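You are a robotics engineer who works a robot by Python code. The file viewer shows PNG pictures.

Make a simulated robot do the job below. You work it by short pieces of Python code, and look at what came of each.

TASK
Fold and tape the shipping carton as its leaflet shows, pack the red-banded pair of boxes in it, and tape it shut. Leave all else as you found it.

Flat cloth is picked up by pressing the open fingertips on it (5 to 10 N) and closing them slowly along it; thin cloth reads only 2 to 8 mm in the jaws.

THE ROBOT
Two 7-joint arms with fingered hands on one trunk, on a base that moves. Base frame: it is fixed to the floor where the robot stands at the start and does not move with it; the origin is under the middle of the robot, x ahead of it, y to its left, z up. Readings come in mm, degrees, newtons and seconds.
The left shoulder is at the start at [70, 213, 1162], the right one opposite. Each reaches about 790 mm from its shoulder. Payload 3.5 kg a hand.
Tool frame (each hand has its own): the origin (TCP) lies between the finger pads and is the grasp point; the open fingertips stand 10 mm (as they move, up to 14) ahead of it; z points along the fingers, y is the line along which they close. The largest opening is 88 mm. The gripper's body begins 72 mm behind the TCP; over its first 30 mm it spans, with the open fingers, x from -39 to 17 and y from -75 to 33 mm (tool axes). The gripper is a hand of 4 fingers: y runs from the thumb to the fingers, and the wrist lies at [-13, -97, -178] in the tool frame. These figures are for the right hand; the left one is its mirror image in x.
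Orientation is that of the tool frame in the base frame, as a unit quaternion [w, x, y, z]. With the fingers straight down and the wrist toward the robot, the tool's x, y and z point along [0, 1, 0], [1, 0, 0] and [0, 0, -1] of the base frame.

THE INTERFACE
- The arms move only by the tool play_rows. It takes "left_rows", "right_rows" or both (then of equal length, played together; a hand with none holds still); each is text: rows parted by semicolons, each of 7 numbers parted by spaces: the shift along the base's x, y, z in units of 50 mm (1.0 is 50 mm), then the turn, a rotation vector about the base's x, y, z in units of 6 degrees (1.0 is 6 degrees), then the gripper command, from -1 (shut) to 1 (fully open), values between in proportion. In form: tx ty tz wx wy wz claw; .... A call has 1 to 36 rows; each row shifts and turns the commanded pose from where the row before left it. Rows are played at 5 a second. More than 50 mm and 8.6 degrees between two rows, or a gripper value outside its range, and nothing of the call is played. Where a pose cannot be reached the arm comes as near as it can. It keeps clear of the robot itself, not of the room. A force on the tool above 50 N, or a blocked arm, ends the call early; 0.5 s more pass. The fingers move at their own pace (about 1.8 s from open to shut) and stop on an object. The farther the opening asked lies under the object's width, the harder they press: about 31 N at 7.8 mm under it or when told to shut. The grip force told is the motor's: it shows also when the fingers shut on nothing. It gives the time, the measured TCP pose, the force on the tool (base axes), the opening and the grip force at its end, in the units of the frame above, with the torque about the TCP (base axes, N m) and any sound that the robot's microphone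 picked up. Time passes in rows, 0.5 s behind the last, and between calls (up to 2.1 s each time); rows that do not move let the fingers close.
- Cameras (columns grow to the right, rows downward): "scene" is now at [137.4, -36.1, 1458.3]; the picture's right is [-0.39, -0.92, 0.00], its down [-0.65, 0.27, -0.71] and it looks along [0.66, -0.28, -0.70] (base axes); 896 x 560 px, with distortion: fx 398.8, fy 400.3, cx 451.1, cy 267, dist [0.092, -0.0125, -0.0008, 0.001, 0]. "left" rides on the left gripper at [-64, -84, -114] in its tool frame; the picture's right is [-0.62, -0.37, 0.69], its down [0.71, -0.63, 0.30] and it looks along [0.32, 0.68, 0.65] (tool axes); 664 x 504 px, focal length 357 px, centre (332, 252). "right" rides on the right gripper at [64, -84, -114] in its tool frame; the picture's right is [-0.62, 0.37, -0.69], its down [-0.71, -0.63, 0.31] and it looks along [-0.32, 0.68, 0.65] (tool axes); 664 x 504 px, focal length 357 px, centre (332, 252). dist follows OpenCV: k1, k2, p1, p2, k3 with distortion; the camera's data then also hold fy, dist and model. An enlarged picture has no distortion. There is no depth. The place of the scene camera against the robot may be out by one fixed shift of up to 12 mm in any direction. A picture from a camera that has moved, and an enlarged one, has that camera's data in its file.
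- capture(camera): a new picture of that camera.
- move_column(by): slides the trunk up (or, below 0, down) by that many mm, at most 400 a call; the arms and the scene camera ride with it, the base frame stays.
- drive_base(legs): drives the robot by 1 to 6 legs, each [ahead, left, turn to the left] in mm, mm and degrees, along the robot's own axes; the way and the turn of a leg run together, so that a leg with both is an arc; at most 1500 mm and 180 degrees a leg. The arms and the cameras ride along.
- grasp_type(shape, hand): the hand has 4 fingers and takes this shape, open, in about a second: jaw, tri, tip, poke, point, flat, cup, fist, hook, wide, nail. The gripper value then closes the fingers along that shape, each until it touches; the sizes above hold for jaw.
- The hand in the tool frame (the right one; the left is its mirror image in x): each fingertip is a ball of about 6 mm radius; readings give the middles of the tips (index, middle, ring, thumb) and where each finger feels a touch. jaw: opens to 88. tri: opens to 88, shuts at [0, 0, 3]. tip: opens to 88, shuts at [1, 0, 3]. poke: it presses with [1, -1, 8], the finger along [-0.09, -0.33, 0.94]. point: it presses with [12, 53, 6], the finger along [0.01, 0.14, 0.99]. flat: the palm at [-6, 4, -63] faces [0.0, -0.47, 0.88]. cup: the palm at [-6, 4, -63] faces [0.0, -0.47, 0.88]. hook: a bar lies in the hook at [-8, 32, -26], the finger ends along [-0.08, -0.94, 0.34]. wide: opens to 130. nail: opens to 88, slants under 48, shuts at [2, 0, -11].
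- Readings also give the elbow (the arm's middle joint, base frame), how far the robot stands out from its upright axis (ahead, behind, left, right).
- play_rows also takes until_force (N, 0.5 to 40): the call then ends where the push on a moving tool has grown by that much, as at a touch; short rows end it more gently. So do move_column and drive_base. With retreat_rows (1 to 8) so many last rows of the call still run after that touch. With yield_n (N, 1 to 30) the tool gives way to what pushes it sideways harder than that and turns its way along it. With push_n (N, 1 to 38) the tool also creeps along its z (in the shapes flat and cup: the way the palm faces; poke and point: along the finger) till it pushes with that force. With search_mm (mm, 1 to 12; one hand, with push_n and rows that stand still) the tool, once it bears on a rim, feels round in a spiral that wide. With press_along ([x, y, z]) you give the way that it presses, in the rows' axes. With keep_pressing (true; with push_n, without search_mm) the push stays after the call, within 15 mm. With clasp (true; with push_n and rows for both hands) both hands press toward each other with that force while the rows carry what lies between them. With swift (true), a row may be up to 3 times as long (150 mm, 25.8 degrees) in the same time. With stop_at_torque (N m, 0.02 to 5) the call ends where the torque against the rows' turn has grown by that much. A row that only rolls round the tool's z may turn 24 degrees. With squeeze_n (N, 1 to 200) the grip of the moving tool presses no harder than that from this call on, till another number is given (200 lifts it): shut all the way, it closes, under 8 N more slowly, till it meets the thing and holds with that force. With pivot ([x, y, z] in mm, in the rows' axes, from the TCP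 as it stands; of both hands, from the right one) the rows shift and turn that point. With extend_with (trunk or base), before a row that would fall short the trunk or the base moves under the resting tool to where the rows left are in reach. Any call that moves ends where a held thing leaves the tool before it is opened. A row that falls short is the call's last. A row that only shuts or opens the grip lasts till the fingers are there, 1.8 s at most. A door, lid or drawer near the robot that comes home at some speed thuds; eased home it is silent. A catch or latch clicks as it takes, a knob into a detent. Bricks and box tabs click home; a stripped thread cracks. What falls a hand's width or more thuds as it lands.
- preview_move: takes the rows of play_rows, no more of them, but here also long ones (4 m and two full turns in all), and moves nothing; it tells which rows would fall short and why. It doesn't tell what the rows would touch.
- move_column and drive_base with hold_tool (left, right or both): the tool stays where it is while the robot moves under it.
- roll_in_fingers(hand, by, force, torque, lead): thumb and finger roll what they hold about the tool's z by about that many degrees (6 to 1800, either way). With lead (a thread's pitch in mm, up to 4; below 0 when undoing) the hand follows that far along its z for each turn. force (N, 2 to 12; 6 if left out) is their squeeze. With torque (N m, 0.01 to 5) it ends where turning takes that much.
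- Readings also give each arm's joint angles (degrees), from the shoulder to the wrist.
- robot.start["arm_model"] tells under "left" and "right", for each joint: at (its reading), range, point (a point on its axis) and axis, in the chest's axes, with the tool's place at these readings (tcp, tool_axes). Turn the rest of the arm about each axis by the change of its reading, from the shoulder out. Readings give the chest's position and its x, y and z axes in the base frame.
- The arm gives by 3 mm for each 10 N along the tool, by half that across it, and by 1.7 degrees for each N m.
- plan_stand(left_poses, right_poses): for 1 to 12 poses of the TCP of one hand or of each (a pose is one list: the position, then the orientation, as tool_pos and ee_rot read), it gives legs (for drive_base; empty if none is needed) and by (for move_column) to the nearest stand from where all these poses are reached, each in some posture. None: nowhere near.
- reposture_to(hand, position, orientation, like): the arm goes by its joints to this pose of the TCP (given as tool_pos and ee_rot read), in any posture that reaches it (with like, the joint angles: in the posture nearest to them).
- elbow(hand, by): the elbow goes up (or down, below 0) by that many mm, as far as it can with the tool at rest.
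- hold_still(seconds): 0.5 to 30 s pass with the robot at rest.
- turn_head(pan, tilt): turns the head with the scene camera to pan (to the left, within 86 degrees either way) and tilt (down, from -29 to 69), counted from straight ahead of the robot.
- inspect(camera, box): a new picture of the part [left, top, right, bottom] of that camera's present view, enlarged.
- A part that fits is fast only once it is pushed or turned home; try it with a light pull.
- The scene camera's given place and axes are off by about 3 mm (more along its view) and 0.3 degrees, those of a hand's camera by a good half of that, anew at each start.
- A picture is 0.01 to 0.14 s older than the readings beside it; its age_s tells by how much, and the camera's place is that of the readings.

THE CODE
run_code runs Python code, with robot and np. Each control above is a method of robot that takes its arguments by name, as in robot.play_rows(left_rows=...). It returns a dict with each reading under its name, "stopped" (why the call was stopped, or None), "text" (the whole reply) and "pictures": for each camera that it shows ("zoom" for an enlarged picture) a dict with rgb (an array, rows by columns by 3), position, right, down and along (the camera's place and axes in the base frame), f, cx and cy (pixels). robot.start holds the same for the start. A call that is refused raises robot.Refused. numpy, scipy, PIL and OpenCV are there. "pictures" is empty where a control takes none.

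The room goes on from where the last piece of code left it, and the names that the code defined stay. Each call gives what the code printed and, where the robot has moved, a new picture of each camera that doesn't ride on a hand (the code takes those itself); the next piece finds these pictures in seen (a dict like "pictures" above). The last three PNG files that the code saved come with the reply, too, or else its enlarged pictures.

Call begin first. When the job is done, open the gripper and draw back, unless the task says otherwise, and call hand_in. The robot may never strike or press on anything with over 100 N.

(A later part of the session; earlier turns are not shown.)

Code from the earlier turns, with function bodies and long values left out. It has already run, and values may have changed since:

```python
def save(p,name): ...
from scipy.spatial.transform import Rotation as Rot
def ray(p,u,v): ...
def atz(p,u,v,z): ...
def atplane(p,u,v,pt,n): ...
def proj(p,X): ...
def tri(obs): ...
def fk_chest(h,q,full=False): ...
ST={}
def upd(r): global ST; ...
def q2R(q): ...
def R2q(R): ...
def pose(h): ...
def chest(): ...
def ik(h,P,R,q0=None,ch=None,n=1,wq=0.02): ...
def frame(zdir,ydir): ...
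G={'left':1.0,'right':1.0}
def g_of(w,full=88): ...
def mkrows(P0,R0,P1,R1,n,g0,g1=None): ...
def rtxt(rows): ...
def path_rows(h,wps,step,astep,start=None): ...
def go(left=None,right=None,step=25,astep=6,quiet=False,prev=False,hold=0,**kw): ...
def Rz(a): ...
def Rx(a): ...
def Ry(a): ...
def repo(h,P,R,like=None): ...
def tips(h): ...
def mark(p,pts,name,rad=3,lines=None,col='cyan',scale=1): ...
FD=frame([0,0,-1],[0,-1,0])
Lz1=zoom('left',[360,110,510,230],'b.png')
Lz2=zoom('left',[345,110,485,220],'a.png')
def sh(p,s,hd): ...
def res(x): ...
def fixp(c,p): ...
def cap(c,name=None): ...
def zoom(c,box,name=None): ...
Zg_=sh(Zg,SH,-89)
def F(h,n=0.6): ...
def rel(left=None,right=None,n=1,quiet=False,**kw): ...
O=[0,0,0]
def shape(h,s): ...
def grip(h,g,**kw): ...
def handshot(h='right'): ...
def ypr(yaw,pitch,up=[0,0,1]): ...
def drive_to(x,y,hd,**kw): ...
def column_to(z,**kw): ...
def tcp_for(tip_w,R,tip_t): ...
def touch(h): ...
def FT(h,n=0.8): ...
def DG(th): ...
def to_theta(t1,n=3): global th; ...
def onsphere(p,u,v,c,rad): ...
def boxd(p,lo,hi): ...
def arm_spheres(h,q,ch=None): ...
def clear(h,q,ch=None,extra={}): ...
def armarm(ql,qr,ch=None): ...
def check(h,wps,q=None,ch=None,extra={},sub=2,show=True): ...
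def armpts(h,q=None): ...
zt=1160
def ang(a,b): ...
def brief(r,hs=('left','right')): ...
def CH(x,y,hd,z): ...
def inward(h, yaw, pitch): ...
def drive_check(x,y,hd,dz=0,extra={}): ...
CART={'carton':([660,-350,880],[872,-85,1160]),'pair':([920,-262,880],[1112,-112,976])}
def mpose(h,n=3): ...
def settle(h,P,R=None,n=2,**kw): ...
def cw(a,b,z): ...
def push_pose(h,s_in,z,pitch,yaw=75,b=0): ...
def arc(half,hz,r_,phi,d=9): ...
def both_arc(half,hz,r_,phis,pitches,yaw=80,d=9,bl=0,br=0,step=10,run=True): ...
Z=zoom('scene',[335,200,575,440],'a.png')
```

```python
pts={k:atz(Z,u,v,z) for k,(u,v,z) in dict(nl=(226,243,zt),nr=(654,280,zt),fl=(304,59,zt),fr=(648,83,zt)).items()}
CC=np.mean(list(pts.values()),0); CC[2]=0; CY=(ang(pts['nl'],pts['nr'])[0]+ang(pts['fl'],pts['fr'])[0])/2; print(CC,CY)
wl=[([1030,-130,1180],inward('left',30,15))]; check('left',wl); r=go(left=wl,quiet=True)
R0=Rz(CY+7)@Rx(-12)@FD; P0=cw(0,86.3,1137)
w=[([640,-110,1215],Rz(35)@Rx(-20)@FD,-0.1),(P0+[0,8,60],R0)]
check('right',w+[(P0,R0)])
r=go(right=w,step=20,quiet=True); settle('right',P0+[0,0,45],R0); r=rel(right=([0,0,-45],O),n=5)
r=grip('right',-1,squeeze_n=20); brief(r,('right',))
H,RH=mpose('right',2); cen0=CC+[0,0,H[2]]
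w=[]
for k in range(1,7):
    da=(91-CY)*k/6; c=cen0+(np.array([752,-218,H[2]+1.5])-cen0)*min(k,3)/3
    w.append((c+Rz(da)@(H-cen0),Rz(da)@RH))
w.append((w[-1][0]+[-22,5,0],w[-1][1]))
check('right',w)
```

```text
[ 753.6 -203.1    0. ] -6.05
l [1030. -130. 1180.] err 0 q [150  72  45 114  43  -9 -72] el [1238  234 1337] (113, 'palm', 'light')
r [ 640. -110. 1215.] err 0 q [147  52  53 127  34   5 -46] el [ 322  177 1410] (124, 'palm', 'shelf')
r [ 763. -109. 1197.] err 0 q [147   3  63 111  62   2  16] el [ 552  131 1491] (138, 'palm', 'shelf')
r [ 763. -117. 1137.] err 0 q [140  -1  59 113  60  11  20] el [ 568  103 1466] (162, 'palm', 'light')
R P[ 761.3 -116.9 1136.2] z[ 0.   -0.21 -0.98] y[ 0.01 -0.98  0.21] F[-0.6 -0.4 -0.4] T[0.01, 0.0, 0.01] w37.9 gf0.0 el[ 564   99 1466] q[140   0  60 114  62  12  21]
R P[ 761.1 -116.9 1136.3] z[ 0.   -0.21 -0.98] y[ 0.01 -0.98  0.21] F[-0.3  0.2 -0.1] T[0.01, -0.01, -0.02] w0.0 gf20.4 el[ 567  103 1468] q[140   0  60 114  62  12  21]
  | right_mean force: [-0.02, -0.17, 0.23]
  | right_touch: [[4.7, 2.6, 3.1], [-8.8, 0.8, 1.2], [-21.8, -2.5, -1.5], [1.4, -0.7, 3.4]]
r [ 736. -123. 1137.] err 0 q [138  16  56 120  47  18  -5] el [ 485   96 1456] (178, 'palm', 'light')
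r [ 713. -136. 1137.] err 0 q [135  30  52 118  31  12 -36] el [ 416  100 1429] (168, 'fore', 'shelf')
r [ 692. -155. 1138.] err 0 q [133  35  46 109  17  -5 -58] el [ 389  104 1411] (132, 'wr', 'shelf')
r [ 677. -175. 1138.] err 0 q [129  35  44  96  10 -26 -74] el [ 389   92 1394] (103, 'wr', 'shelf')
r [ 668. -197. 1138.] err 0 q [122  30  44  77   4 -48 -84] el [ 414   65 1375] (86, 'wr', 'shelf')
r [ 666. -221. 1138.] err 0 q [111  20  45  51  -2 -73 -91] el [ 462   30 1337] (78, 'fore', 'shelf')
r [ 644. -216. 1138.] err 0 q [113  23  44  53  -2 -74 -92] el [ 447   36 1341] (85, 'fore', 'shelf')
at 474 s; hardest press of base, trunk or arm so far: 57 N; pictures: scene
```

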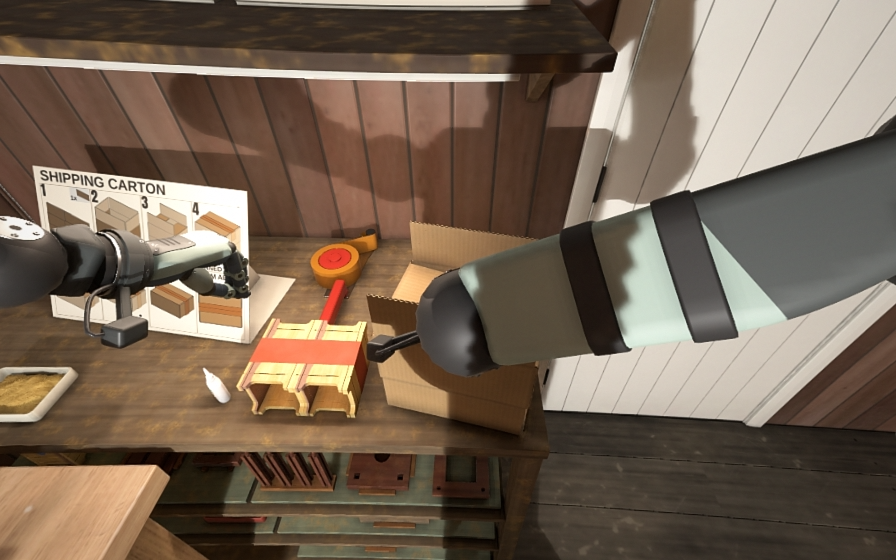

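```python
w=[]
for k in range(1,7):
    da=(96-CY)*k/6; c=cen0+(np.array([752,-222,H[2]+1.5])-cen0)*min(k,2)/2
    w.append((c+Rz(da)@(H-cen0),Rz(da)@RH))
w.append((w[-1][0]+[-20,5,0],w[-1][1]))
r=go(right=w,step=12,astep=4)
S=cap('scene'); Z=zoom('scene',[350,180,590,450],'a.png')
```

```text
R P[ 646.2 -228.4 1137.4] z[ 0.2   0.05 -0.98] y[0.95 0.22 0.21] F[ 0.1 -0.4 -0.3] T[0.03, 0.03, -0.04] w0.0 gf19.9 el[ 471   21 1321] q[108  17  46  40  -3 -84 -94]
  | right_touch: [[6.0, 1.7, 3.1], [-9.3, -0.2, 1.9], [-21.9, -2.1, -0.5], [-0.4, -2.3, 3.1]]
at 485 s; hardest press of base, trunk or arm so far: 57 N; pictures: scene, a.png
```

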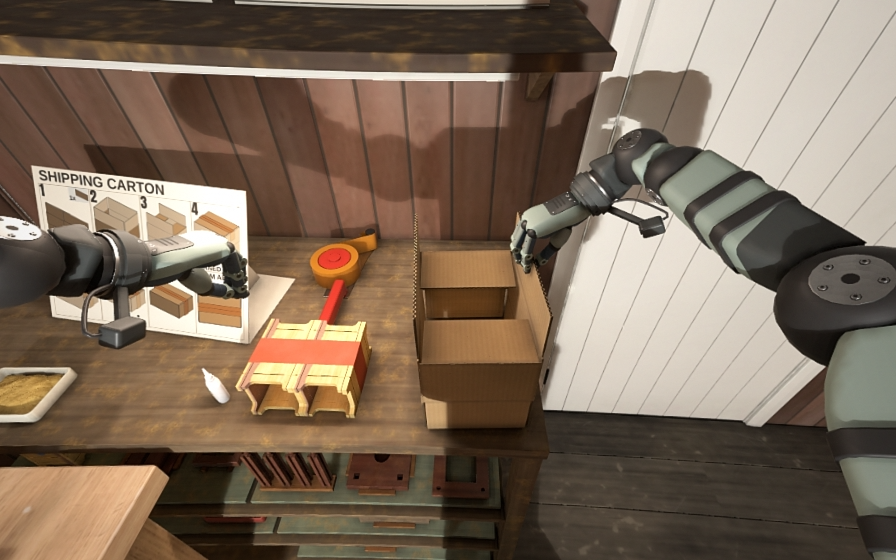

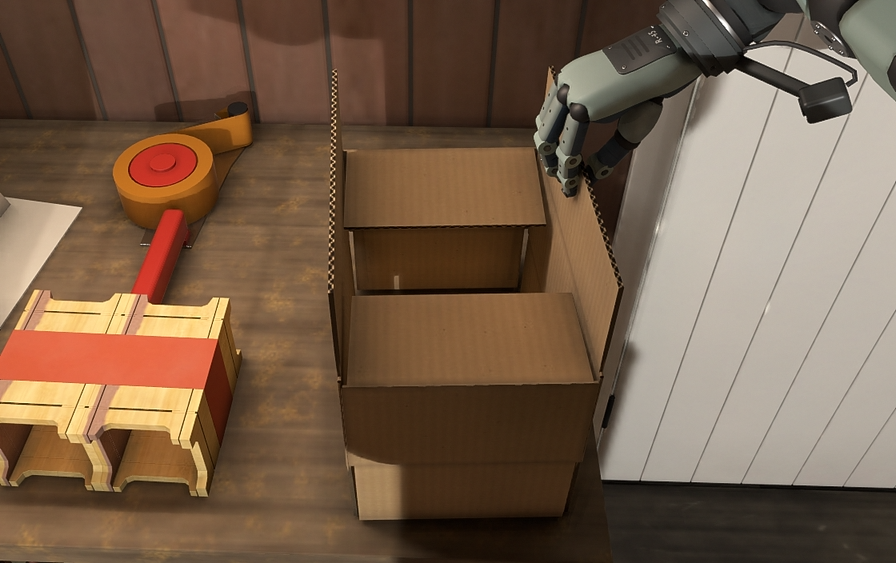

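```python
grip('right',-0.3)
r=rel(right=[([-5,10,45],O,None,4),([-50,30,0],[0,0,-15],None,4)],quiet=True)
S=cap('scene'); Z=zoom('scene',[370,190,590,440],'a.png')
```

```text
at 492 s; hardest press of base, trunk or arm so far: 57 N; pictures: scene, a.png
```

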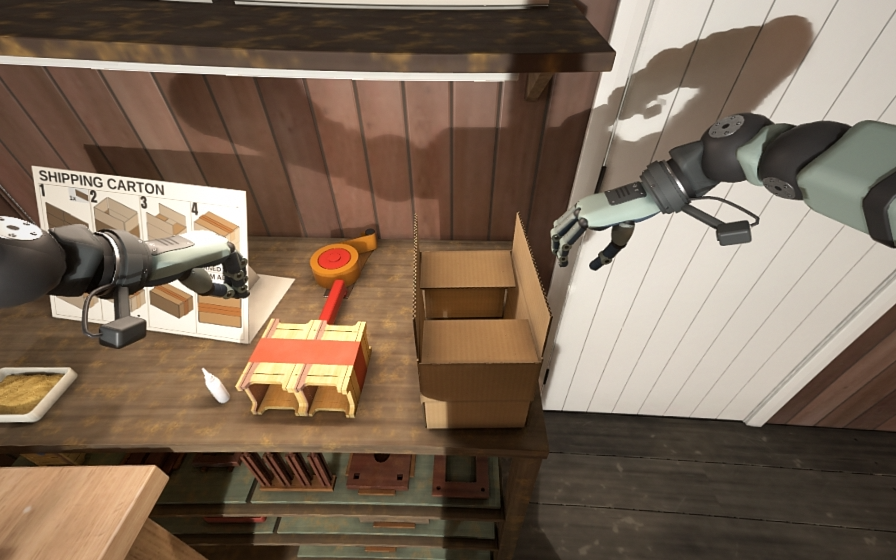

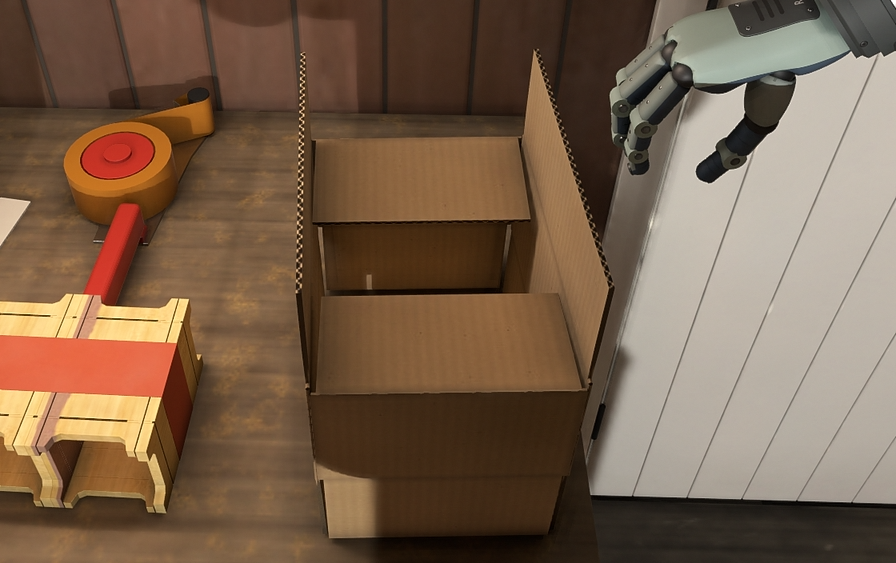

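```python
pts={k:atz(Z,u,v,z) for k,(u,v,z) in dict(ln=(298,292,zt),lf=(303,52,zt),rn=(611,288,zt),rf=(536,50,zt)).items()}
print(pts); CC=np.mean(list(pts.values()),0); CC[2]=0; CY=(ang(pts['ln'],pts['lf'])[0]+ang(pts['rn'],pts['rf'])[0])/2-90; print(CC,CY,ang(pts['ln'],pts['rn']))
wl=[push_pose('left',150,1180,35,70),push_pose('left',112,1135,40,75)]; wr=[push_pose('right',150,1180,35,70),push_pose('right',112,1135,40,75)]
check('left',wl,extra={'pair':CART['pair']});check('right',wr)
both_arc(86.5,1073,56,[0,45,90],[40,40,40],yaw=75,run=False)
G['left']=-1;G['right']=-1
r=go(left=wl,right=wr,step=20,squeeze_n=10)
```

```text
{'ln': array([ 811.2, -103.1, 1160. ]), 'lf': array([ 825.8, -335. , 1160. ]), 'rn': array([ 638. , -107.7, 1160. ]), 'rf': array([ 653. , -339.4, 1160. ])}
[ 732.  -221.3    0. ] 3.6500000000000057 (1.5, 173.3)
l [ 880. -205. 1182.] err 0 q [116  51  58  90   0 -34 -83] el [1180  118 1322] (103, 'wr', 'light')
l [ 843. -207. 1137.] err 0 q [104  47  60  86 -10 -35 -86] el [1163   91 1287] (119, 'wr', 'leaflet')
r [ 583. -224. 1182.] err 0 q [113  48  54  74 -10 -52 -81] el [ 334   98 1318] (119, 'palm', 'shelf')
r [ 620. -221. 1137.] err 0 q [101  45  59  71 -17 -53 -83] el [ 348   76 1278] (152, 'palm', 'shelf')
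l [ 827. -208. 1131.] err 0 q [102  45  61  86 -10 -33 -86] el [1156   83 1284] (128, 'wr', 'leaflet')
l [ 785. -211. 1121.] err 0 q [100  40  62  85 -11 -28 -86] el [1134   65 1279] (142, 'wr', 'leaflet')
l [ 762. -212. 1084.] err 0 q [ 95  36  62  83 -13 -25 -88] el [1117   52 1259] (151, 'fore', 'leaflet')
r [ 636. -220. 1131.] err 0 q [101  44  59  72 -17 -50 -83] el [ 353   72 1277] (141, 'palm', 'shelf')
r [ 678. -217. 1121.] err 0 q [100  40  59  75 -17 -44 -84] el [ 368   60 1276] (182, 'palm', 'shelf')
r [ 701. -216. 1084.] err 0 q [ 95  37  59  74 -19 -41 -86] el [ 382   50 1257] (199, 'palm', 'light')
L P[ 843.8 -208.2 1139.2] z[-0.61 -0.2  -0.76] y[-0.72 -0.25  0.65] F[0.1 0.3 0. ] T[-0.03, 0.0, 0.02] w0.0 gf9.9 el[1161   91 1294] q[106  47  58  87 -13 -34 -84]
R P[ 619.6 -224.4 1136.8] z[ 0.63 -0.13 -0.77] y[ 0.75 -0.15  0.64] F[ 0.   0.3 -0.1] T[0.01, -0.01, 0.01] w0.0 gf10.0 el[ 344   79 1275] q[101  46  61  72 -14 -53 -85]
at 498 s; hardest press of base, trunk or arm so far: 57 N; pictures: scene
```

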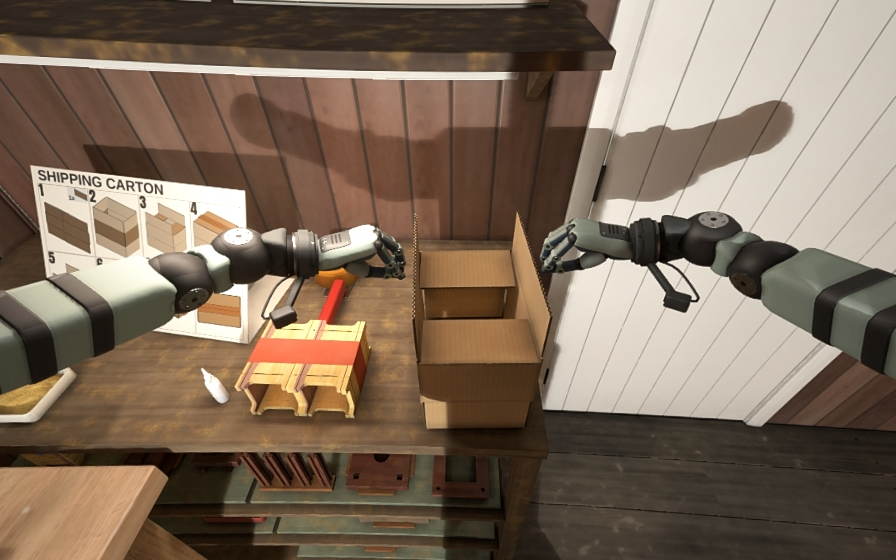

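```python
both_arc(86.5,1073,58,[0,12,25,40,55,70,80,86,90],[40]*9,yaw=75)
Z=zoom('scene',[370,190,590,440],'a.png'); brief(ST)
```

```text
0 L [ 1.3 -0.2  0.7] R [-1.3 -0.4  0.6]
12 L [ 4.4 -0.3  1.2] R [-4.2  0.4  1.4]
25 L [ 6.9 -1.2  2.6] R [-7.5  0.   1.2]
40 L [ 7.2 -0.2  1.7] R [-6.8 -0.6  1.9]
55 L [5.6 0.8 3.5] R [-4.9 -1.1  3.1]
70 L [ 3.4 -0.1  4.8] R [-3.4 -0.7  4.1]
80 L [3.1 1.8 4.9] R [-3.2 -0.4  4.5]
86 L [1.8 0.  4.7] R [-2.3  0.5  4.3]
90 L [ 1.8 -0.9  4.4] R [-1.5  1.3  4.5]
L P[ 758.4 -212.2 1083.5] z[-0.61 -0.2  -0.77] y[-0.73 -0.25  0.64] F[ 0.9 -1.2  3.4] T[-0.01, 0.02, 0.04] w0.0 gf5.1 el[1116   50 1265] q[ 95  35  61  83 -14 -24 -88]
R P[ 706.1 -216.7 1083. ] z[ 0.63 -0.13 -0.76] y[ 0.75 -0.15  0.65] F[-2.6  1.3  4. ] T[0.02, 0.0, 0.01] w0.0 gf10.0 el[ 380   53 1258] q[ 93  38  63  75 -14 -40 -90]
  | left_mean force: [1.82, -0.88, 4.43]
  | right_mean force: [-1.53, 1.3, 4.45]
at 511 s; hardest press of base, trunk or arm so far: 57 N; pictures: scene, a.png
```

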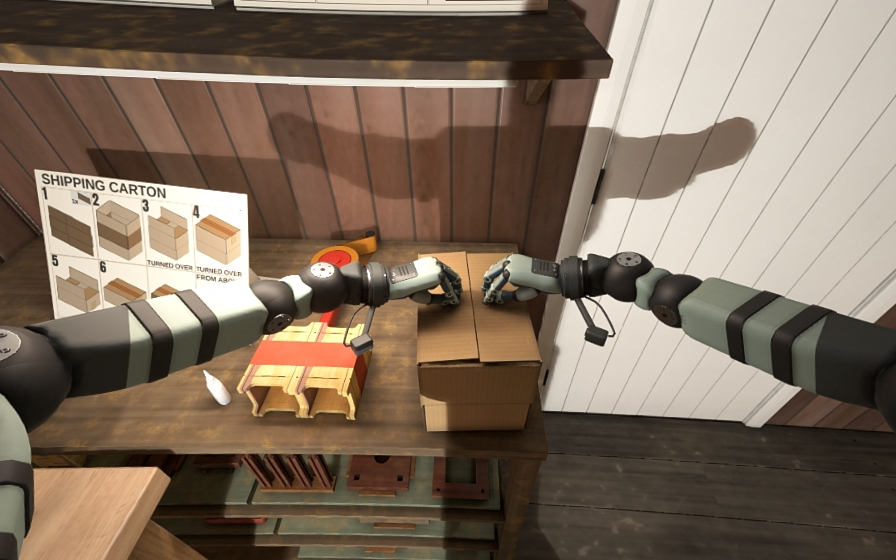

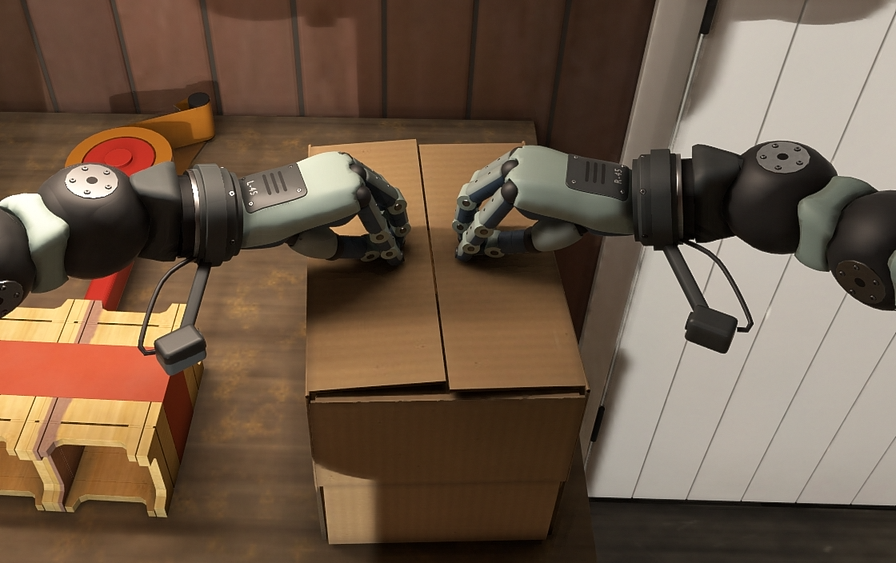

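```python
for i in range(4):
    r=rel(left=[([0,0,-2.5],O,None,1),(O,O,None,3)],right=[([0,0,-2.5],O,None,1),(O,O,None,3)],quiet=True)
    print(r['left_tool_pos'],r['right_tool_pos'],r['left_mean force'],r['right_mean force'])
    if min(r['left_mean force'][2],r['right_mean force'][2])>8: break
r=upd(robot.hold_still(seconds=10)); brief(r)
Z=zoom('scene',[390,235,570,440],'a.png')
```

```text
[759.6, -212.2, 1081.3] [704.8, -216.8, 1082.1] [0.88, 0.0, 3.89] [-1.16, 1.42, 4.28]
[759.7, -211.8, 1081.1] [704.6, -217.0, 1079.6] [0.9, -0.44, 5.49] [-2.01, 1.57, 6.47]
[760.0, -212.6, 1080.5] [703.3, -218.0, 1079.3] [2.14, -0.42, 8.63] [-2.49, 0.93, 9.31]
L P[ 759.9 -212.6 1080.5] z[-0.61 -0.21 -0.77] y[-0.73 -0.25  0.64] F[ 1.7 -1.   8.1] T[-0.01, 0.03, -0.01] w0.0 gf5.1 el[1112   51 1262] q[ 95  35  60  82 -15 -25 -88]
R P[ 703.6 -217.6 1079.6] z[ 0.63 -0.14 -0.76] y[ 0.75 -0.14  0.65] F[-2.   1.5  9.8] T[0.01, -0.04, -0.01] w0.0 gf4.9 el[ 382   51 1254] q[ 92  37  63  74 -15 -41 -90]
  | left_mean force: [2.13, -0.56, 8.22]
  | left_touch: [-, -, -, [1.8, -0.6, 3.0]]
  | right_mean force: [-2.11, 1.46, 9.8]
  | right_touch: [-, -, -, [-0.5, 1.1, 4.6]]
at 524 s; hardest press of base, trunk or arm so far: 57 N; pictures: scene, a.png
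```

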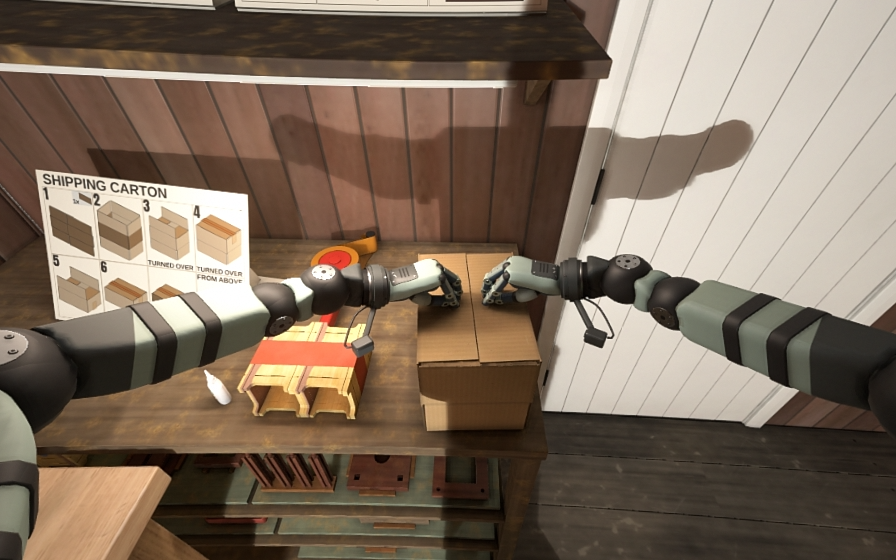

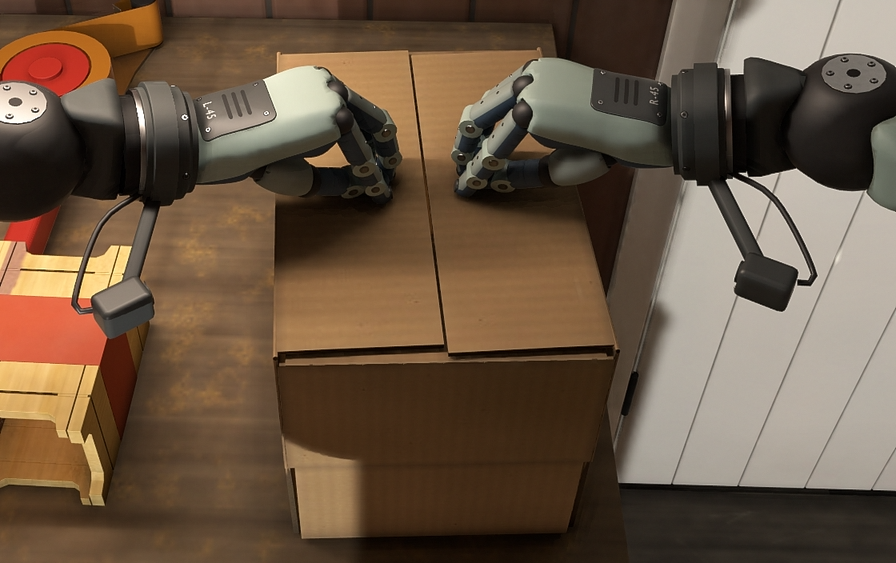

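```python
Zclosed=Z
for k,(u,v) in dict(nl=(275,352),ns=(443,345),ns2=(449,353),nr=(614,346),fl=(277,54),fs=(408,50),fs2=(412,56),fr=(541,49)).items(): print(k,atz(Z,u,v,1074))
both_arc(86.5,1073,58,[80,68,56,44],[40]*4,yaw=75)
r=go(left=[push_pose('left',120,1165,35,70),push_pose('left',260,1190,20,40)],right=[push_pose('right',120,1165,35,70),push_pose('right',200,1190,20,70)],quiet=True)
Z=zoom('scene',[370,190,590,440],'a.png')
```

```text
nl [ 810.9 -101.8 1074. ]
ns [ 725.4 -106.8 1074. ]
ns2 [ 722.5 -102.  1074. ]
nr [ 638.1 -107.  1074. ]
fl [ 826.5 -336.2 1074. ]
fs [ 739.3 -341.1 1074. ]
fs2 [ 736.8 -335.  1074. ]
fr [ 650.5 -343.  1074. ]
80 L [0.  0.3 1.4] R [-0.1 -0.3  1.7]
68 L [-0.3 -0.1  0.2] R [-0.1  0.   0.1]
56 L [ 0.  -0.2  0.3] R [ 0.2  0.4 -0.3]
44 L [-0.2 -0.   0. ] R [-0.2 -0.2  0.2]
at 534 s; hardest press of base, trunk or arm so far: 57 N; pictures: scene, a.png
```

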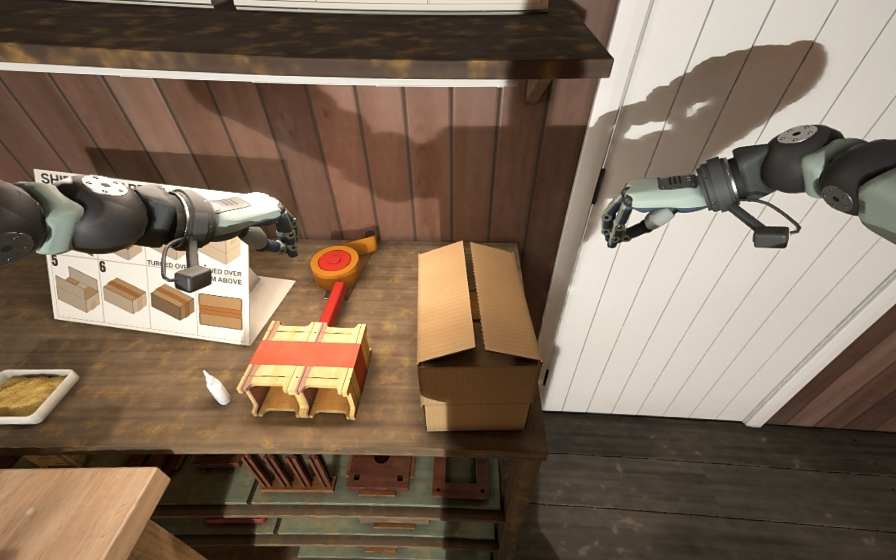

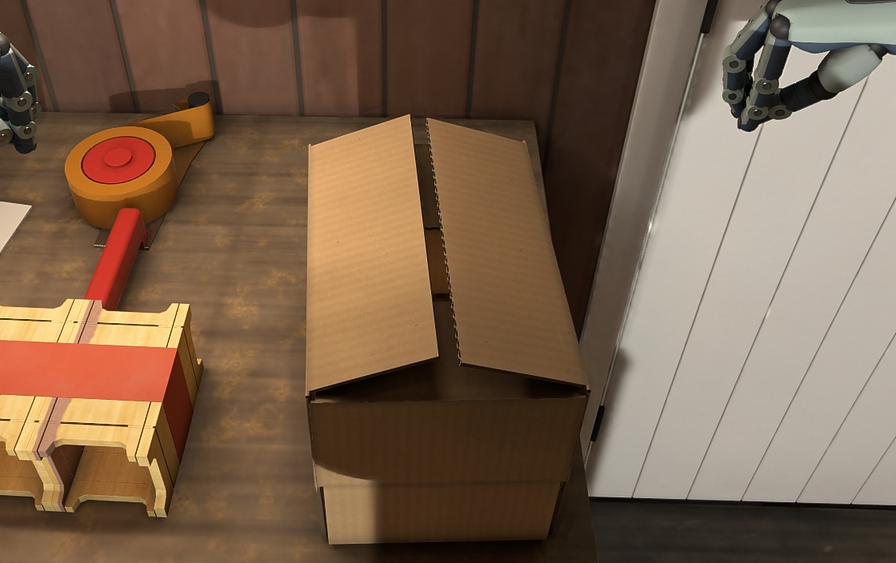

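```python
CART={'carton':([636,-345,880],[828,-98,1108]),'pair':([920,-262,880],[1112,-112,976])}
HUB=np.array([1040,-477,934.])
def roll_grasp(psi,tilt=8):
    R=Rz(psi)@frame([0,0,-1],[1,0,0]); R=R@Rot.from_euler('x',tilt,degrees=True).as_matrix(); return R
print(roll_grasp(-35))
for ch in [CH(900,235,-55,1150),CH(920,230,-65,1150),CH(930,235,-50,1100),CH(880,230,-75,1150)]:
    print('--',ch[0],np.degrees(np.arctan2(ch[1][1,0],ch[1][0,0])))
    for psi in [-35]:
        R=roll_grasp(psi,-8)
        check('right',[([960,-330,1080],R),(HUB+[0,0,60],R),(HUB+[0,0,-14],R)],q=[100,30,70,80,30,0,-50],ch=ch,extra=CART)
```

```text
[[ 0.6  0.8 -0.1]
 [ 0.8 -0.6  0.1]
 [ 0.  -0.1 -1. ]]
-- [ 900.  235. 1150.] -55.0
r [ 960. -330. 1080.] err 0 q [128  69  77 114  65  -1 -61] el [ 608 -182 1225] (30, 'upper', 'carton')
r [1040. -477.  994.] err 0 q [107  46  70  69  42  -9 -79] el [ 731 -230 1208] (19, 'upper', 'carton')
r [1040. -477.  920.] err 0 q [ 98  46  69  69  33  -6 -81] el [ 732 -235 1173] (-14, 'fore', 'carton')
-- [ 920.  230. 1150.] -65.0
r [ 960. -330. 1080.] err 0 q [127  57  73 109  55  -4 -62] el [ 609 -156 1253] (48, 'fore', 'light')
r [1040. -477.  994.] err 0 q [106  31  66  60  37 -16 -77] el [ 750 -210 1215] (23, 'upper', 'carton')
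r [1040. -477.  920.] err 0 q [ 98  31  65  60  29 -12 -79] el [ 751 -216 1176] (-13, 'fore', 'carton')
-- [ 930.  235. 1100.] -50.00000000000001
r [ 960. -330. 1080.] err 0 q [133  78  87 113  81  -7 -65] el [ 638 -185 1163] (-27, 'upper', 'carton')
r [1040. -477.  994.] err 0 q [113  59  77  74  54  -8 -84] el [ 736 -232 1165] (-27, 'upper', 'carton')
r [1040. -477.  920.] err 0 q [104  61  75  78  44  -4 -84] el [ 728 -235 1134] (-45, 'upper', 'carton')
-- [ 880.  230. 1150.] -75.0
r [ 960. -330. 1080.] err 0 q [122  35  73  96  47  -7 -60] el [ 610 -143 1280] (50, 'fore', 'light')
r [1040. -477.  994.] err 0 q [101  -1  50  27  24 -36 -65] el [ 796 -164 1191] (17, 'upper', 'carton')
r [1040. -477.  920.] err 0 q [ 93  -2  50  24  19 -32 -66] el [ 801 -166 1146] (-25, 'fore', 'carton')
at 534 s; hardest press of base, trunk or arm so far: 57 N; pictures: none, as the robot has not moved
```

```python
import itertools
def family(h,P,R,ch,extra,n=10):
    out=[]
    for j3 in np.linspace(-20,110,n):
        e,q,pts=ik(h,P,R,q0=[100,20,j3,60,20,-10,-60],ch=ch,wq=0.02)[0]
        if e<1.5: out.append((clear(h,q,ch,extra),np.round(q).astype(int).tolist(),np.round(pts[3]).astype(int).tolist()))
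    return out
R=roll_grasp(-42,-8)
for x,y,hd,z in [(920,225,-60,1230),(930,225,-45,1230),(930,225,-60,1260),(900,225,-70,1200)]:
    ch=CH(x,y,hd,z); fam=family('right',HUB+[0,0,-12],R,ch,CART,7); print((x,y,hd,z))
    for f_ in fam: print('   ',f_)
```

```text
(920, 225, -60, 1230)
    ((25, 'fore', 'carton'), [106, 23, 16, 69, -7, -2, -40], [813, -228, 1282])
    ((22, 'fore', 'carton'), [105, 27, 24, 69, -1, -2, -47], [797, -231, 1274])
    ((19, 'fore', 'carton'), [102, 31, 34, 69, 5, -2, -54], [782, -233, 1263])
    ((15, 'fore', 'carton'), [99, 34, 44, 69, 11, -1, -61], [768, -235, 1249])
    ((11, 'fore', 'carton'), [94, 37, 55, 68, 18, 0, -69], [756, -235, 1233])
    ((6, 'fore', 'carton'), [89, 40, 67, 67, 24, 2, -76], [747, -234, 1215])
    ((-2, 'fore', 'carton'), [83, 41, 80, 66, 29, 5, -84], [741, -232, 1196])
(930, 225, -45, 1230)
    ((26, 'upper', 'light'), [119, 44, 1, 85, -11, 5, -46], [825, -258, 1311])
    ((28, 'fore', 'carton'), [118, 50, 10, 86, -4, 4, -53], [801, -260, 1299])
    ((24, 'fore', 'carton'), [117, 54, 17, 86, 1, 4, -57], [786, -260, 1289])
    ((18, 'fore', 'carton'), [112, 60, 29, 85, 9, 5, -65], [765, -259, 1269])
    ((10, 'fore', 'carton'), [101, 66, 50, 85, 18, 6, -73], [744, -257, 1241])
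    ((5, 'fore', 'carton'), [89, 69, 68, 84, 24, 8, -79], [734, -253, 1219])
    ((0, 'fore', 'carton'), [79, 70, 84, 84, 28, 9, -83], [729, -250, 1202])
(930, 225, -60, 1260)
    ((28, 'fore', 'carton'), [102, 23, 15, 66, -10, -1, -41], [822, -231, 1290])
    ((25, 'fore', 'carton'), [100, 27, 24, 66, -4, -1, -48], [806, -233, 1282])
    ((22, 'fore', 'carton'), [98, 31, 33, 66, 2, -2, -55], [791, -235, 1273])
    ((18, 'fore', 'carton'), [94, 34, 43, 66, 8, -1, -62], [777, -235, 1260])
    ((14, 'fore', 'carton'), [90, 37, 54, 66, 14, 0, -70], [765, -235, 1245])
    ((10, 'fore', 'carton'), [85, 40, 66, 65, 20, 2, -78], [756, -233, 1229])
    ((4, 'fore', 'carton'), [79, 41, 79, 64, 25, 4, -85], [749, -230, 1211])
(900, 225, -70, 1200)
    ((13, 'fore', 'carton'), [102, 7, 23, 53, -2, -12, -37], [800, -195, 1235])
    ((13, 'fore', 'carton'), [100, 10, 31, 53, 4, -12, -44], [791, -198, 1230])
    ((10, 'fore', 'carton'), [99, 12, 39, 52, 10, -12, -52], [782, -200, 1222])
    ((7, 'fore', 'carton'), [96, 14, 48, 52, 16, -11, -59], [774, -202, 1214])
    ((3, 'fore', 'carton'), [93, 16, 57, 51, 22, -9, -67], [768, -204, 1203])
    ((-1, 'fore', 'carton'), [90, 17, 67, 49, 27, -7, -75], [764, -204, 1191])
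    ((-6, 'fore', 'carton'), [87, 18, 77, 48, 32, -4, -83], [762, -204, 1179])
at 534 s; hardest press of base, trunk or arm so far: 57 N; pictures: none, as the robot has not moved
```

```python
CART={'carton':([636,-345,880],[828,-98,1076]),'ridge':([685,-345,880],[778,-98,1108]),'pair':([920,-262,880],[1112,-112,976])}
RG=roll_grasp(-42,-8)
wl=[([960,-90,1200],inward('left',25,10))]; wr=[([600,-110,1200],Rz(-30)@RG)]
check('left',wl,extra=CART); check('right',wr,extra=CART)
r=go(left=wl,right=wr)
print(drive_check(925,372,-60,0,CART))
```

```text
l [ 960.  -90. 1200.] err 0 q [153  61  51 127  51  -3 -48] el [1212  217 1389] (116, 'palm', 'light')
r [ 600. -110. 1200.] err 0 q [155  40  44 125  43   0 -26] el [ 363  183 1464] (113, 'palm', 'shelf')
L P[ 962.7  -89.3 1199. ] z[-0.07 -0.16 -0.98] y[-0.41 -0.89  0.18] F[-0.7  0.8  0.5] T[-0.01, -0.04, 0.0] w0.0 gf9.9 el[1215  218 1388] q[152  62  52 127  51  -2 -48]
R P[ 600.  -107.7 1202.6] z[ 0.04 -0.13 -0.99] y[ 0.31 -0.94  0.14] F[ 0.5 -0.2  0.4] T[0.0, 0.0, 0.02] w0.0 gf10.0 el[ 355  180 1455] q[153  43  48 125  47   1 -27]
(85, 'tip', 'ridge', 'right')
at 537 s; hardest press of base, trunk or arm so far: 57 N; pictures: scene
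```

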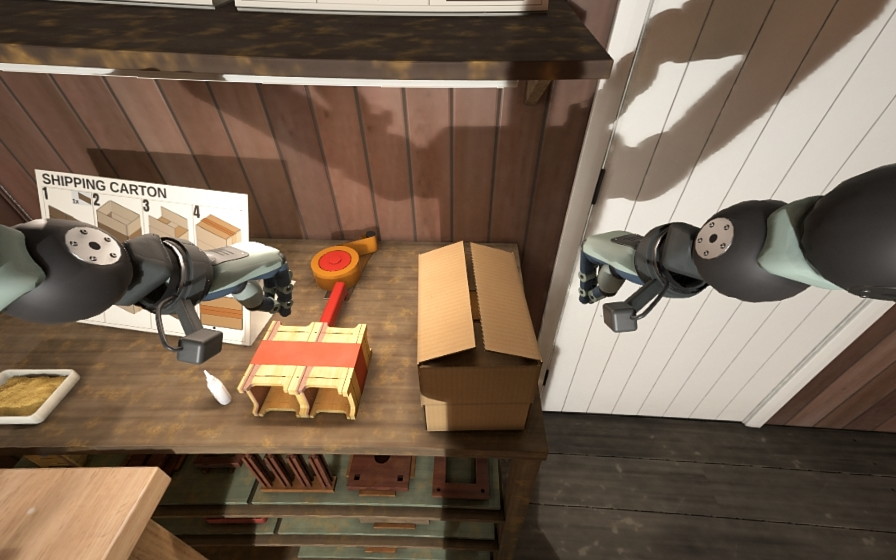

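```python
drive_to(920,372,-60); upd(robot.turn_head(pan=-22,tilt=45)); brief(ST)
```

```text
base [917.9, 373.0, -60.3] None chest [921.2, 373.3, 1257.2]
L P[1332.4   72.7 1198.1] z[ 0.02 -0.17 -0.99] y[ 0.07 -0.98  0.17] F[ 0.1 -0.4 -0.1] T[-0.01, 0.03, 0.0] w0.0 gf10.5 el[1402  466 1388] q[152  62  52 127  52  -3 -48]
R P[1025.8 -120.5 1202.7] z[ 0.1  -0.1  -0.99] y[ 0.73 -0.67  0.14] F[-0.7  0.6  0.1] T[0.0, 0.05, -0.01] w0.0 gf10.4 el[ 667   11 1452] q[153  43  48 125  47   1 -27]
at 543 s; hardest press of base, trunk or arm so far: 57 N; pictures: scene
```

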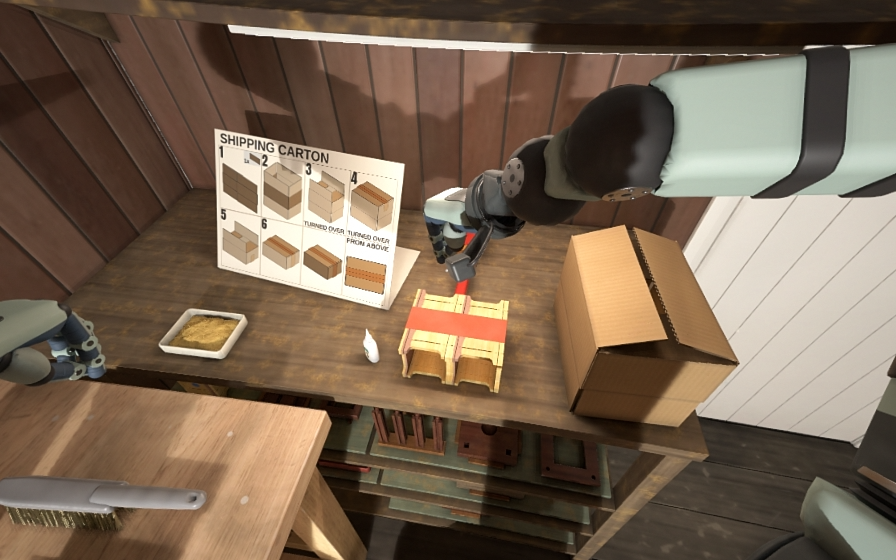

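```python
wl=[([1200,-40,1160],FD)]; wr=[([1030,-260,1050],RG)]
check('left',wl,extra=CART); check('right',wr,extra=CART)
r=go(left=wl,right=wr); shape('right','wide')
print(drive_check(920,232,-60.3,0,CART),armarm(ST['left_joint angles'],ST['right_joint angles']))
```

```text
l [1200.  -40. 1160.] err 0 q [135  24  61 109  46  -4 -31] el [1327  287 1444] (204, 'palm', 'shelf')
r [1030. -260. 1050.] err 0 q [122  41  39  97  22   6 -53] el [ 718  -62 1364] (82, 'fore', 'shelf')
L P[1198.2  -40.6 1162.4] z[-0. -0. -1.] y[-0.01 -1.    0.  ] F[-0.2  0.4 -0.6] T[-0.01, -0.01, 0.01] w0.0 gf10.2 el[1322  295 1446] q[137  24  60 110  45  -6 -30]
R P[1031.1 -260.9 1048.9] z[ 0.1  -0.09 -0.99] y[ 0.74 -0.66  0.14] F[-0.9  0.6 -0.9] T[-0.01, -0.03, 0.01] w0.0 gf10.1 el[ 714  -57 1365] q[124  41  38  98  22   6 -52]
(-18, 'upper', 'light', 'right') (189, 'palm', 'cam')
at 549 s; hardest press of base, trunk or arm so far: 57 N; pictures: scene
```

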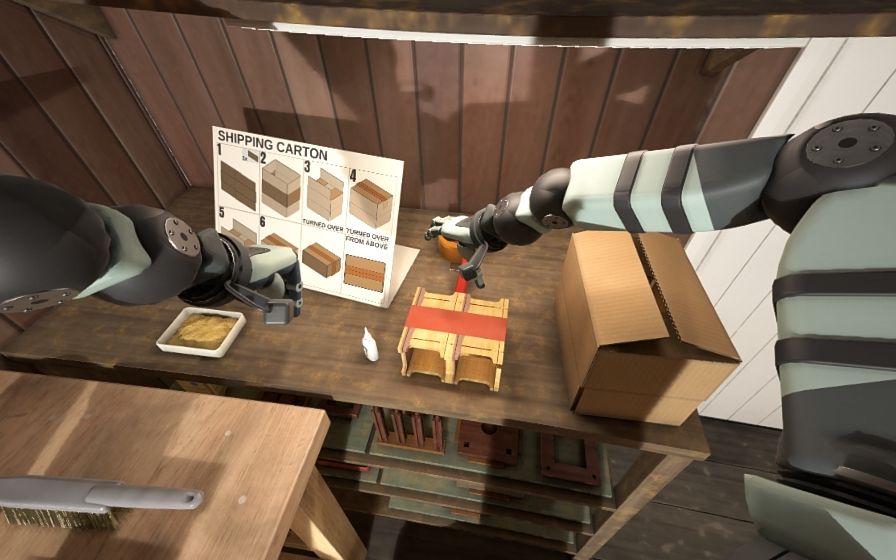

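```python
wr=[([1040,-340,1020],RG),([1040,-345,990],RG)]
check('right',wr,extra=CART)
r=go(right=wr,step=15); print(ST['right_fingertips'],ST['right_width'])
print(drive_check(920,240,-60.3,0,CART),drive_check(920,240,-60.3,-15,CART))
```

```text
r [1040. -340. 1020.] err 0 q [111  33  39  71  15  -7 -56] el [ 765  -80 1321] (76, 'palm', 'leaflet')
r [1040. -345.  990.] err 0 q [106  32  39  67  12  -7 -57] el [ 773  -84 1301] (76, 'palm', 'leaflet')
R P[1040.8 -346.1  989.1] z[ 0.1  -0.09 -0.99] y[ 0.74 -0.66  0.14] F[-0.3  0.1  0.3] T[0.03, -0.02, 0.03] w129.4 gf0.1 el[ 770  -81 1302] q[106  33  40  68  13  -6 -58]
[[5.2, 69.8, -11.5], [-9.2, 71.0, -10.3], [-23.6, 71.7, -14.0], [0.1, -70.9, -13.2]] 129.4
(31, 'tip', 'pair', 'right') (25, 'tip', 'pair', 'right')
at 552 s; hardest press of base, trunk or arm so far: 57 N; pictures: scene
```

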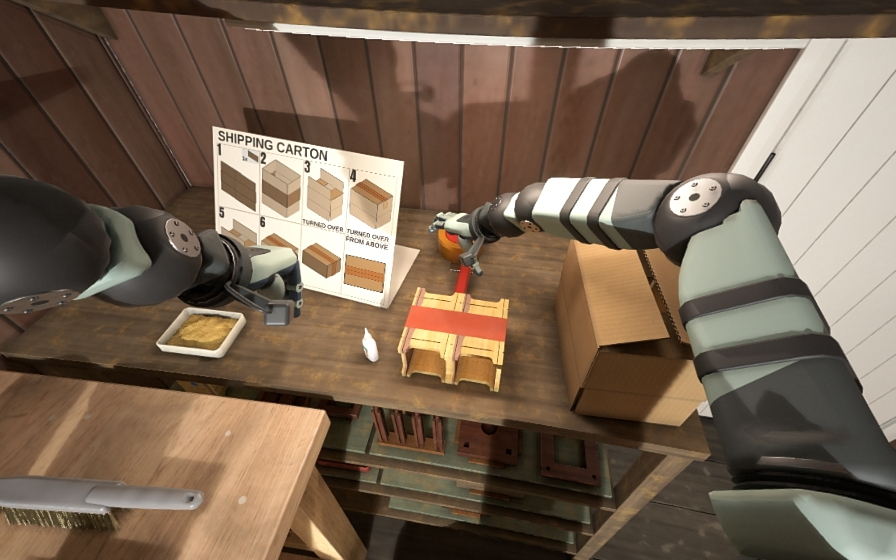

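```python
drive_to(919,240,-60.3); brief(ST); print(clear('right',ST['right_joint angles'],None,CART))
upd(robot.turn_head(pan=-25,tilt=45))
S=cap('scene'); u,v=proj(S,[[1020,-470,930]])[0]; Z=zoom('scene',[u-80,v-70,u+80,v+70],'a.png')
La=cap('left'); u,v=proj(La,[[1020,-470,930]])[0]; Lz=zoom('left',[u-100,v-80,u+100,v+90],'b.png')
Ra=cap('right','c.png')
```

```text
base [923.1, 242.9, -60.2] None chest [921.6, 237.4, 1252.1]
L P[1198.8 -174.4 1161.9] z[-0.  0. -1.] y[-0.01 -1.    0.  ] F[ 0.1  0.1 -0.6] T[0.0, -0.01, 0.01] w0.0 gf9.9 el[1324  161 1446] q[137  24  60 110  45  -5 -30]
R P[1040.3 -478.2  989.5] z[ 0.1  -0.09 -0.99] y[ 0.74 -0.66  0.14] F[ 0.5 -0.9  0.2] T[0.02, 0.04, 0.01] w129.4 gf0.0 el[ 766 -217 1305] q[106  33  40  69  13  -6 -58]
(36, 'upper', 'light')
at 555 s; hardest press of base, trunk or arm so far: 57 N; pictures: scene, a.png, b.png, c.png
```

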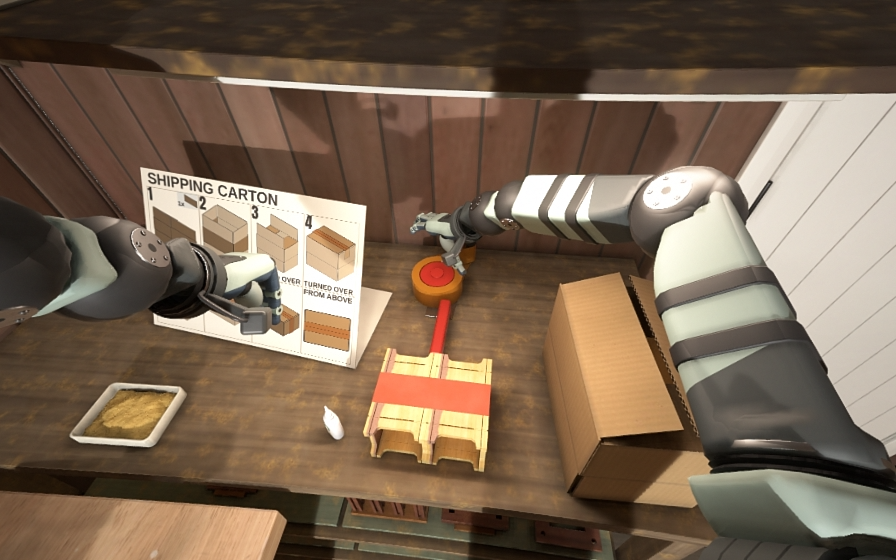

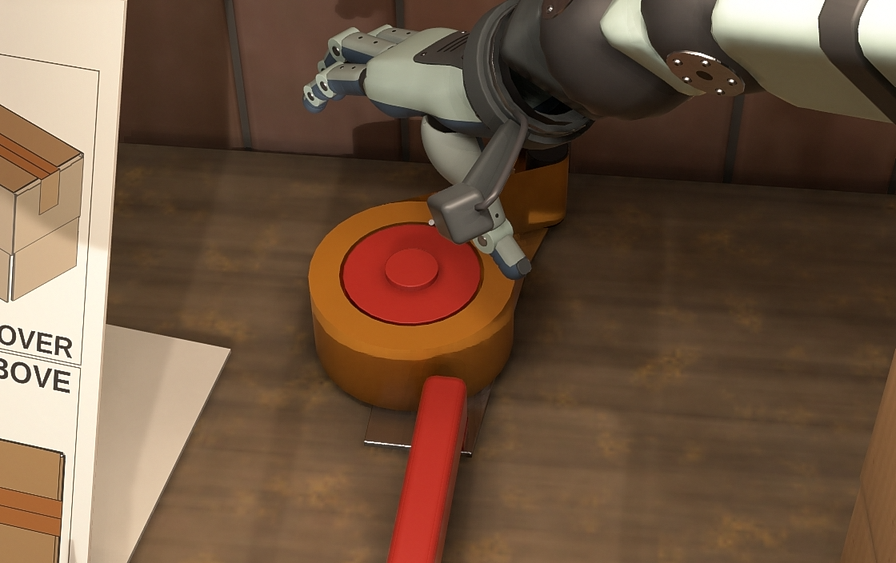

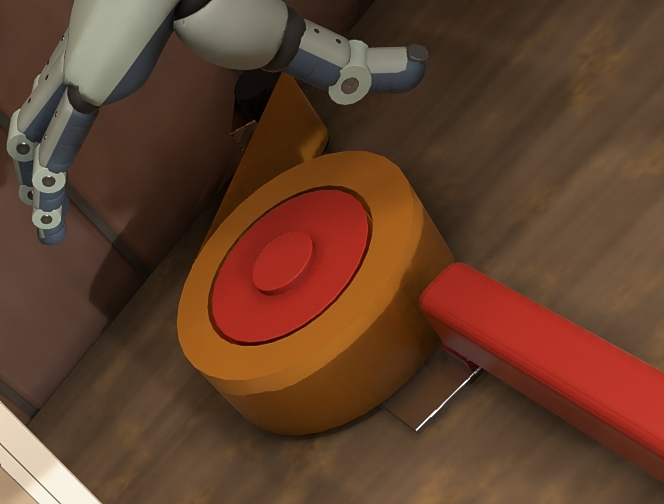

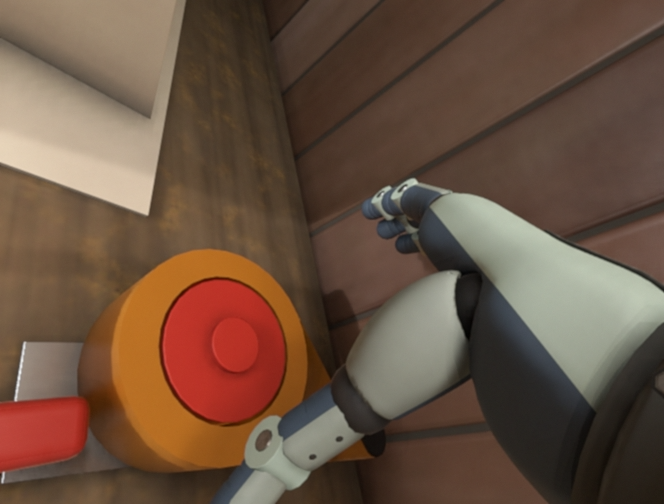

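```python
hub,e=tri([(Z,411,268),(Lz,283,262),(Ra,235,345),(Zg_,383,201)]); print('hub',hub,e)
print('plate1',tri([(Z,365,442),(Lz,417,430),(Ra,23,343),(Zg_,335,393)]))
print('plate2',tri([(Z,470,454),(Lz,484,368),(Zg_,453,399)]))
rol,e=tri([(Ra,373,443),(Lz1,263,128),(Lz2,270,145),(Zg_,552,71)]); print('roller',rol,e)
bt,e=tri([(Lz,231,133),(Lz1,216,219),(Lz2,203,275),(Zg_,498,84)]); print('blade tip',bt,e)
br,e=tri([(Lz,254,120),(Lz1,255,208),(Lz2,255,260),(Zg_,513,93)]); print('blade root',br,e)
def circ(pts):
    pts=np.array(pts)[:,:2]; A=np.c_[2*pts,np.ones(len(pts))]; s=np.linalg.lstsq(A,(pts**2).sum(1),rcond=None)[0]; return s[:2],np.sqrt(s[2]+s[0]**2+s[1]**2)
for z in [928,931,934]:
    print(z,circ([atz(Z,u,v,z) for u,v in [(309,275),(350,343),(412,361),(480,345),(512,300),(350,213),(400,201)]]),circ([atz(Lz,u,v,z) for u,v in [(178,320),(200,375),(250,379),(330,340),(395,260),(402,190),(355,151),(270,178)]]),circ([atz(Ra,u,v,z) for u,v in [(112,360),(140,285),(212,249),(280,280),(140,425),(200,451)]]))
    print('  roller',circ([atz(Lz2,u,v,z) for u,v in [(216,165),(240,197),(290,185),(323,120),(290,89),(240,110)]]))
print('bottom rim',circ([atz(Lz,u,v,884) for u,v in [(230,405),(295,435),(350,422),(400,388)]]))
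```

```text
hub [1040.  -474.3  938.7] [1.5, 0.8, 1.3, 1.3]
plate1 (array([1057.8, -401.5,  884.5]), [2.1, 1.1, 1.6, 0.9])
plate2 (array([1010.5, -430.8,  844.4]), [6.5, 2.9, 4.1])
roller [ 973.3 -579.5  933.8] [2.9, 1.4, 0.6, 0.9]
blade tip [1000.  -569.4  934.9] [0.3, 0.8, 0.3, 0.6]
blade root [ 991.  -560.7  935.2] [0.1, 0.3, 0.5, 0.2]
928 (array([1038.9, -477.2]), np.float64(57.56800693017606)) (array([1038.9, -486.3]), np.float64(54.73656262085403)) (array([1045.8, -480.2]), np.float64(55.65986127751761))
  roller (array([ 973.3, -587.9]), np.float64(13.018295304607095))
931 (array([1038.5, -474.4]), np.float64(57.28699959073526)) (array([1039.7, -482.9]), np.float64(54.26469570171737)) (array([1045.1, -478.1]), np.float64(54.63857941922044))
  roller (array([ 973.3, -584.4]), np.float64(12.850605798817647))
934 (array([1038.2, -471.5]), np.float64(57.00599225131462)) (array([1040.5, -479.5]), np.float64(53.79282878256103)) (array([1044.5, -475.9]), np.float64(53.61729756090798))
  roller (array([ 973.4, -580.9]), np.float64(12.682916292974822))
bottom rim (array([1037.2, -482.6]), np.float64(57.68887995691442))
at 555 s; hardest press of base, trunk or arm so far: 57 N; pictures: none, as the robot has not moved
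```

```python
HUB=np.array([1041,-476,933.5]); RG=roll_grasp(-42,-3)
PG=HUB-RG@np.array([-4.5,0,-18])
print(PG); check('right',[(PG+[0,0,30],RG),(PG,RG)],extra=CART)
r=go(right=(PG+[0,0,30],RG),step=12,quiet=True); settle('right',PG+[0,0,28],RG)
r=rel(right=([0,0,-28],O),n=7,until_force=4); print(clear('right',ST['right_joint angles'],None,CART))
La=cap('left'); u,v=proj(La,[[1020,-470,930]])[0]; Lz=zoom('left',[u-100,v-80,u+100,v+90],'b.png')
Ra=cap('right','c.png')
```

```text
[1044.7 -473.3  915.5]
r [1045. -473.  946.] err 0 q [ 99  28  40  59  14 -11 -57] el [ 800 -218 1273] (51, 'upper', 'light')
r [1045. -473.  916.] err 0 q [ 94  26  40  55  12 -10 -57] el [ 807 -218 1251] (58, 'fore', 'carton')
STOPPED: stopped in row 7 (right hand): the force on the tool changed by as much as was asked; the commanded pose now lies on the row's line, as far along as the tool got
R P[1044.2 -473.8  918.5] z[ 0.04 -0.04 -1.  ] y[ 0.74 -0.67  0.05] F[ 0.5 -0.3  0.8] T[0.0, 0.02, -0.01] w129.4 gf0.1 el[ 801 -218 1256] q[ 96  27  39  58  11  -9 -56]
  | right_touch: [-, -, -, [-2.7, -49.2, -18.3]]
  | stopped in row 7 (right hand): the force on the tool changed by as much as was asked; the commanded pose now lies on the row's line, as far along as the tool got
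(61, 'fore', 'carton')
at 560 s; hardest press of base, trunk or arm so far: 57 N; pictures: scene, b.png, c.png
```

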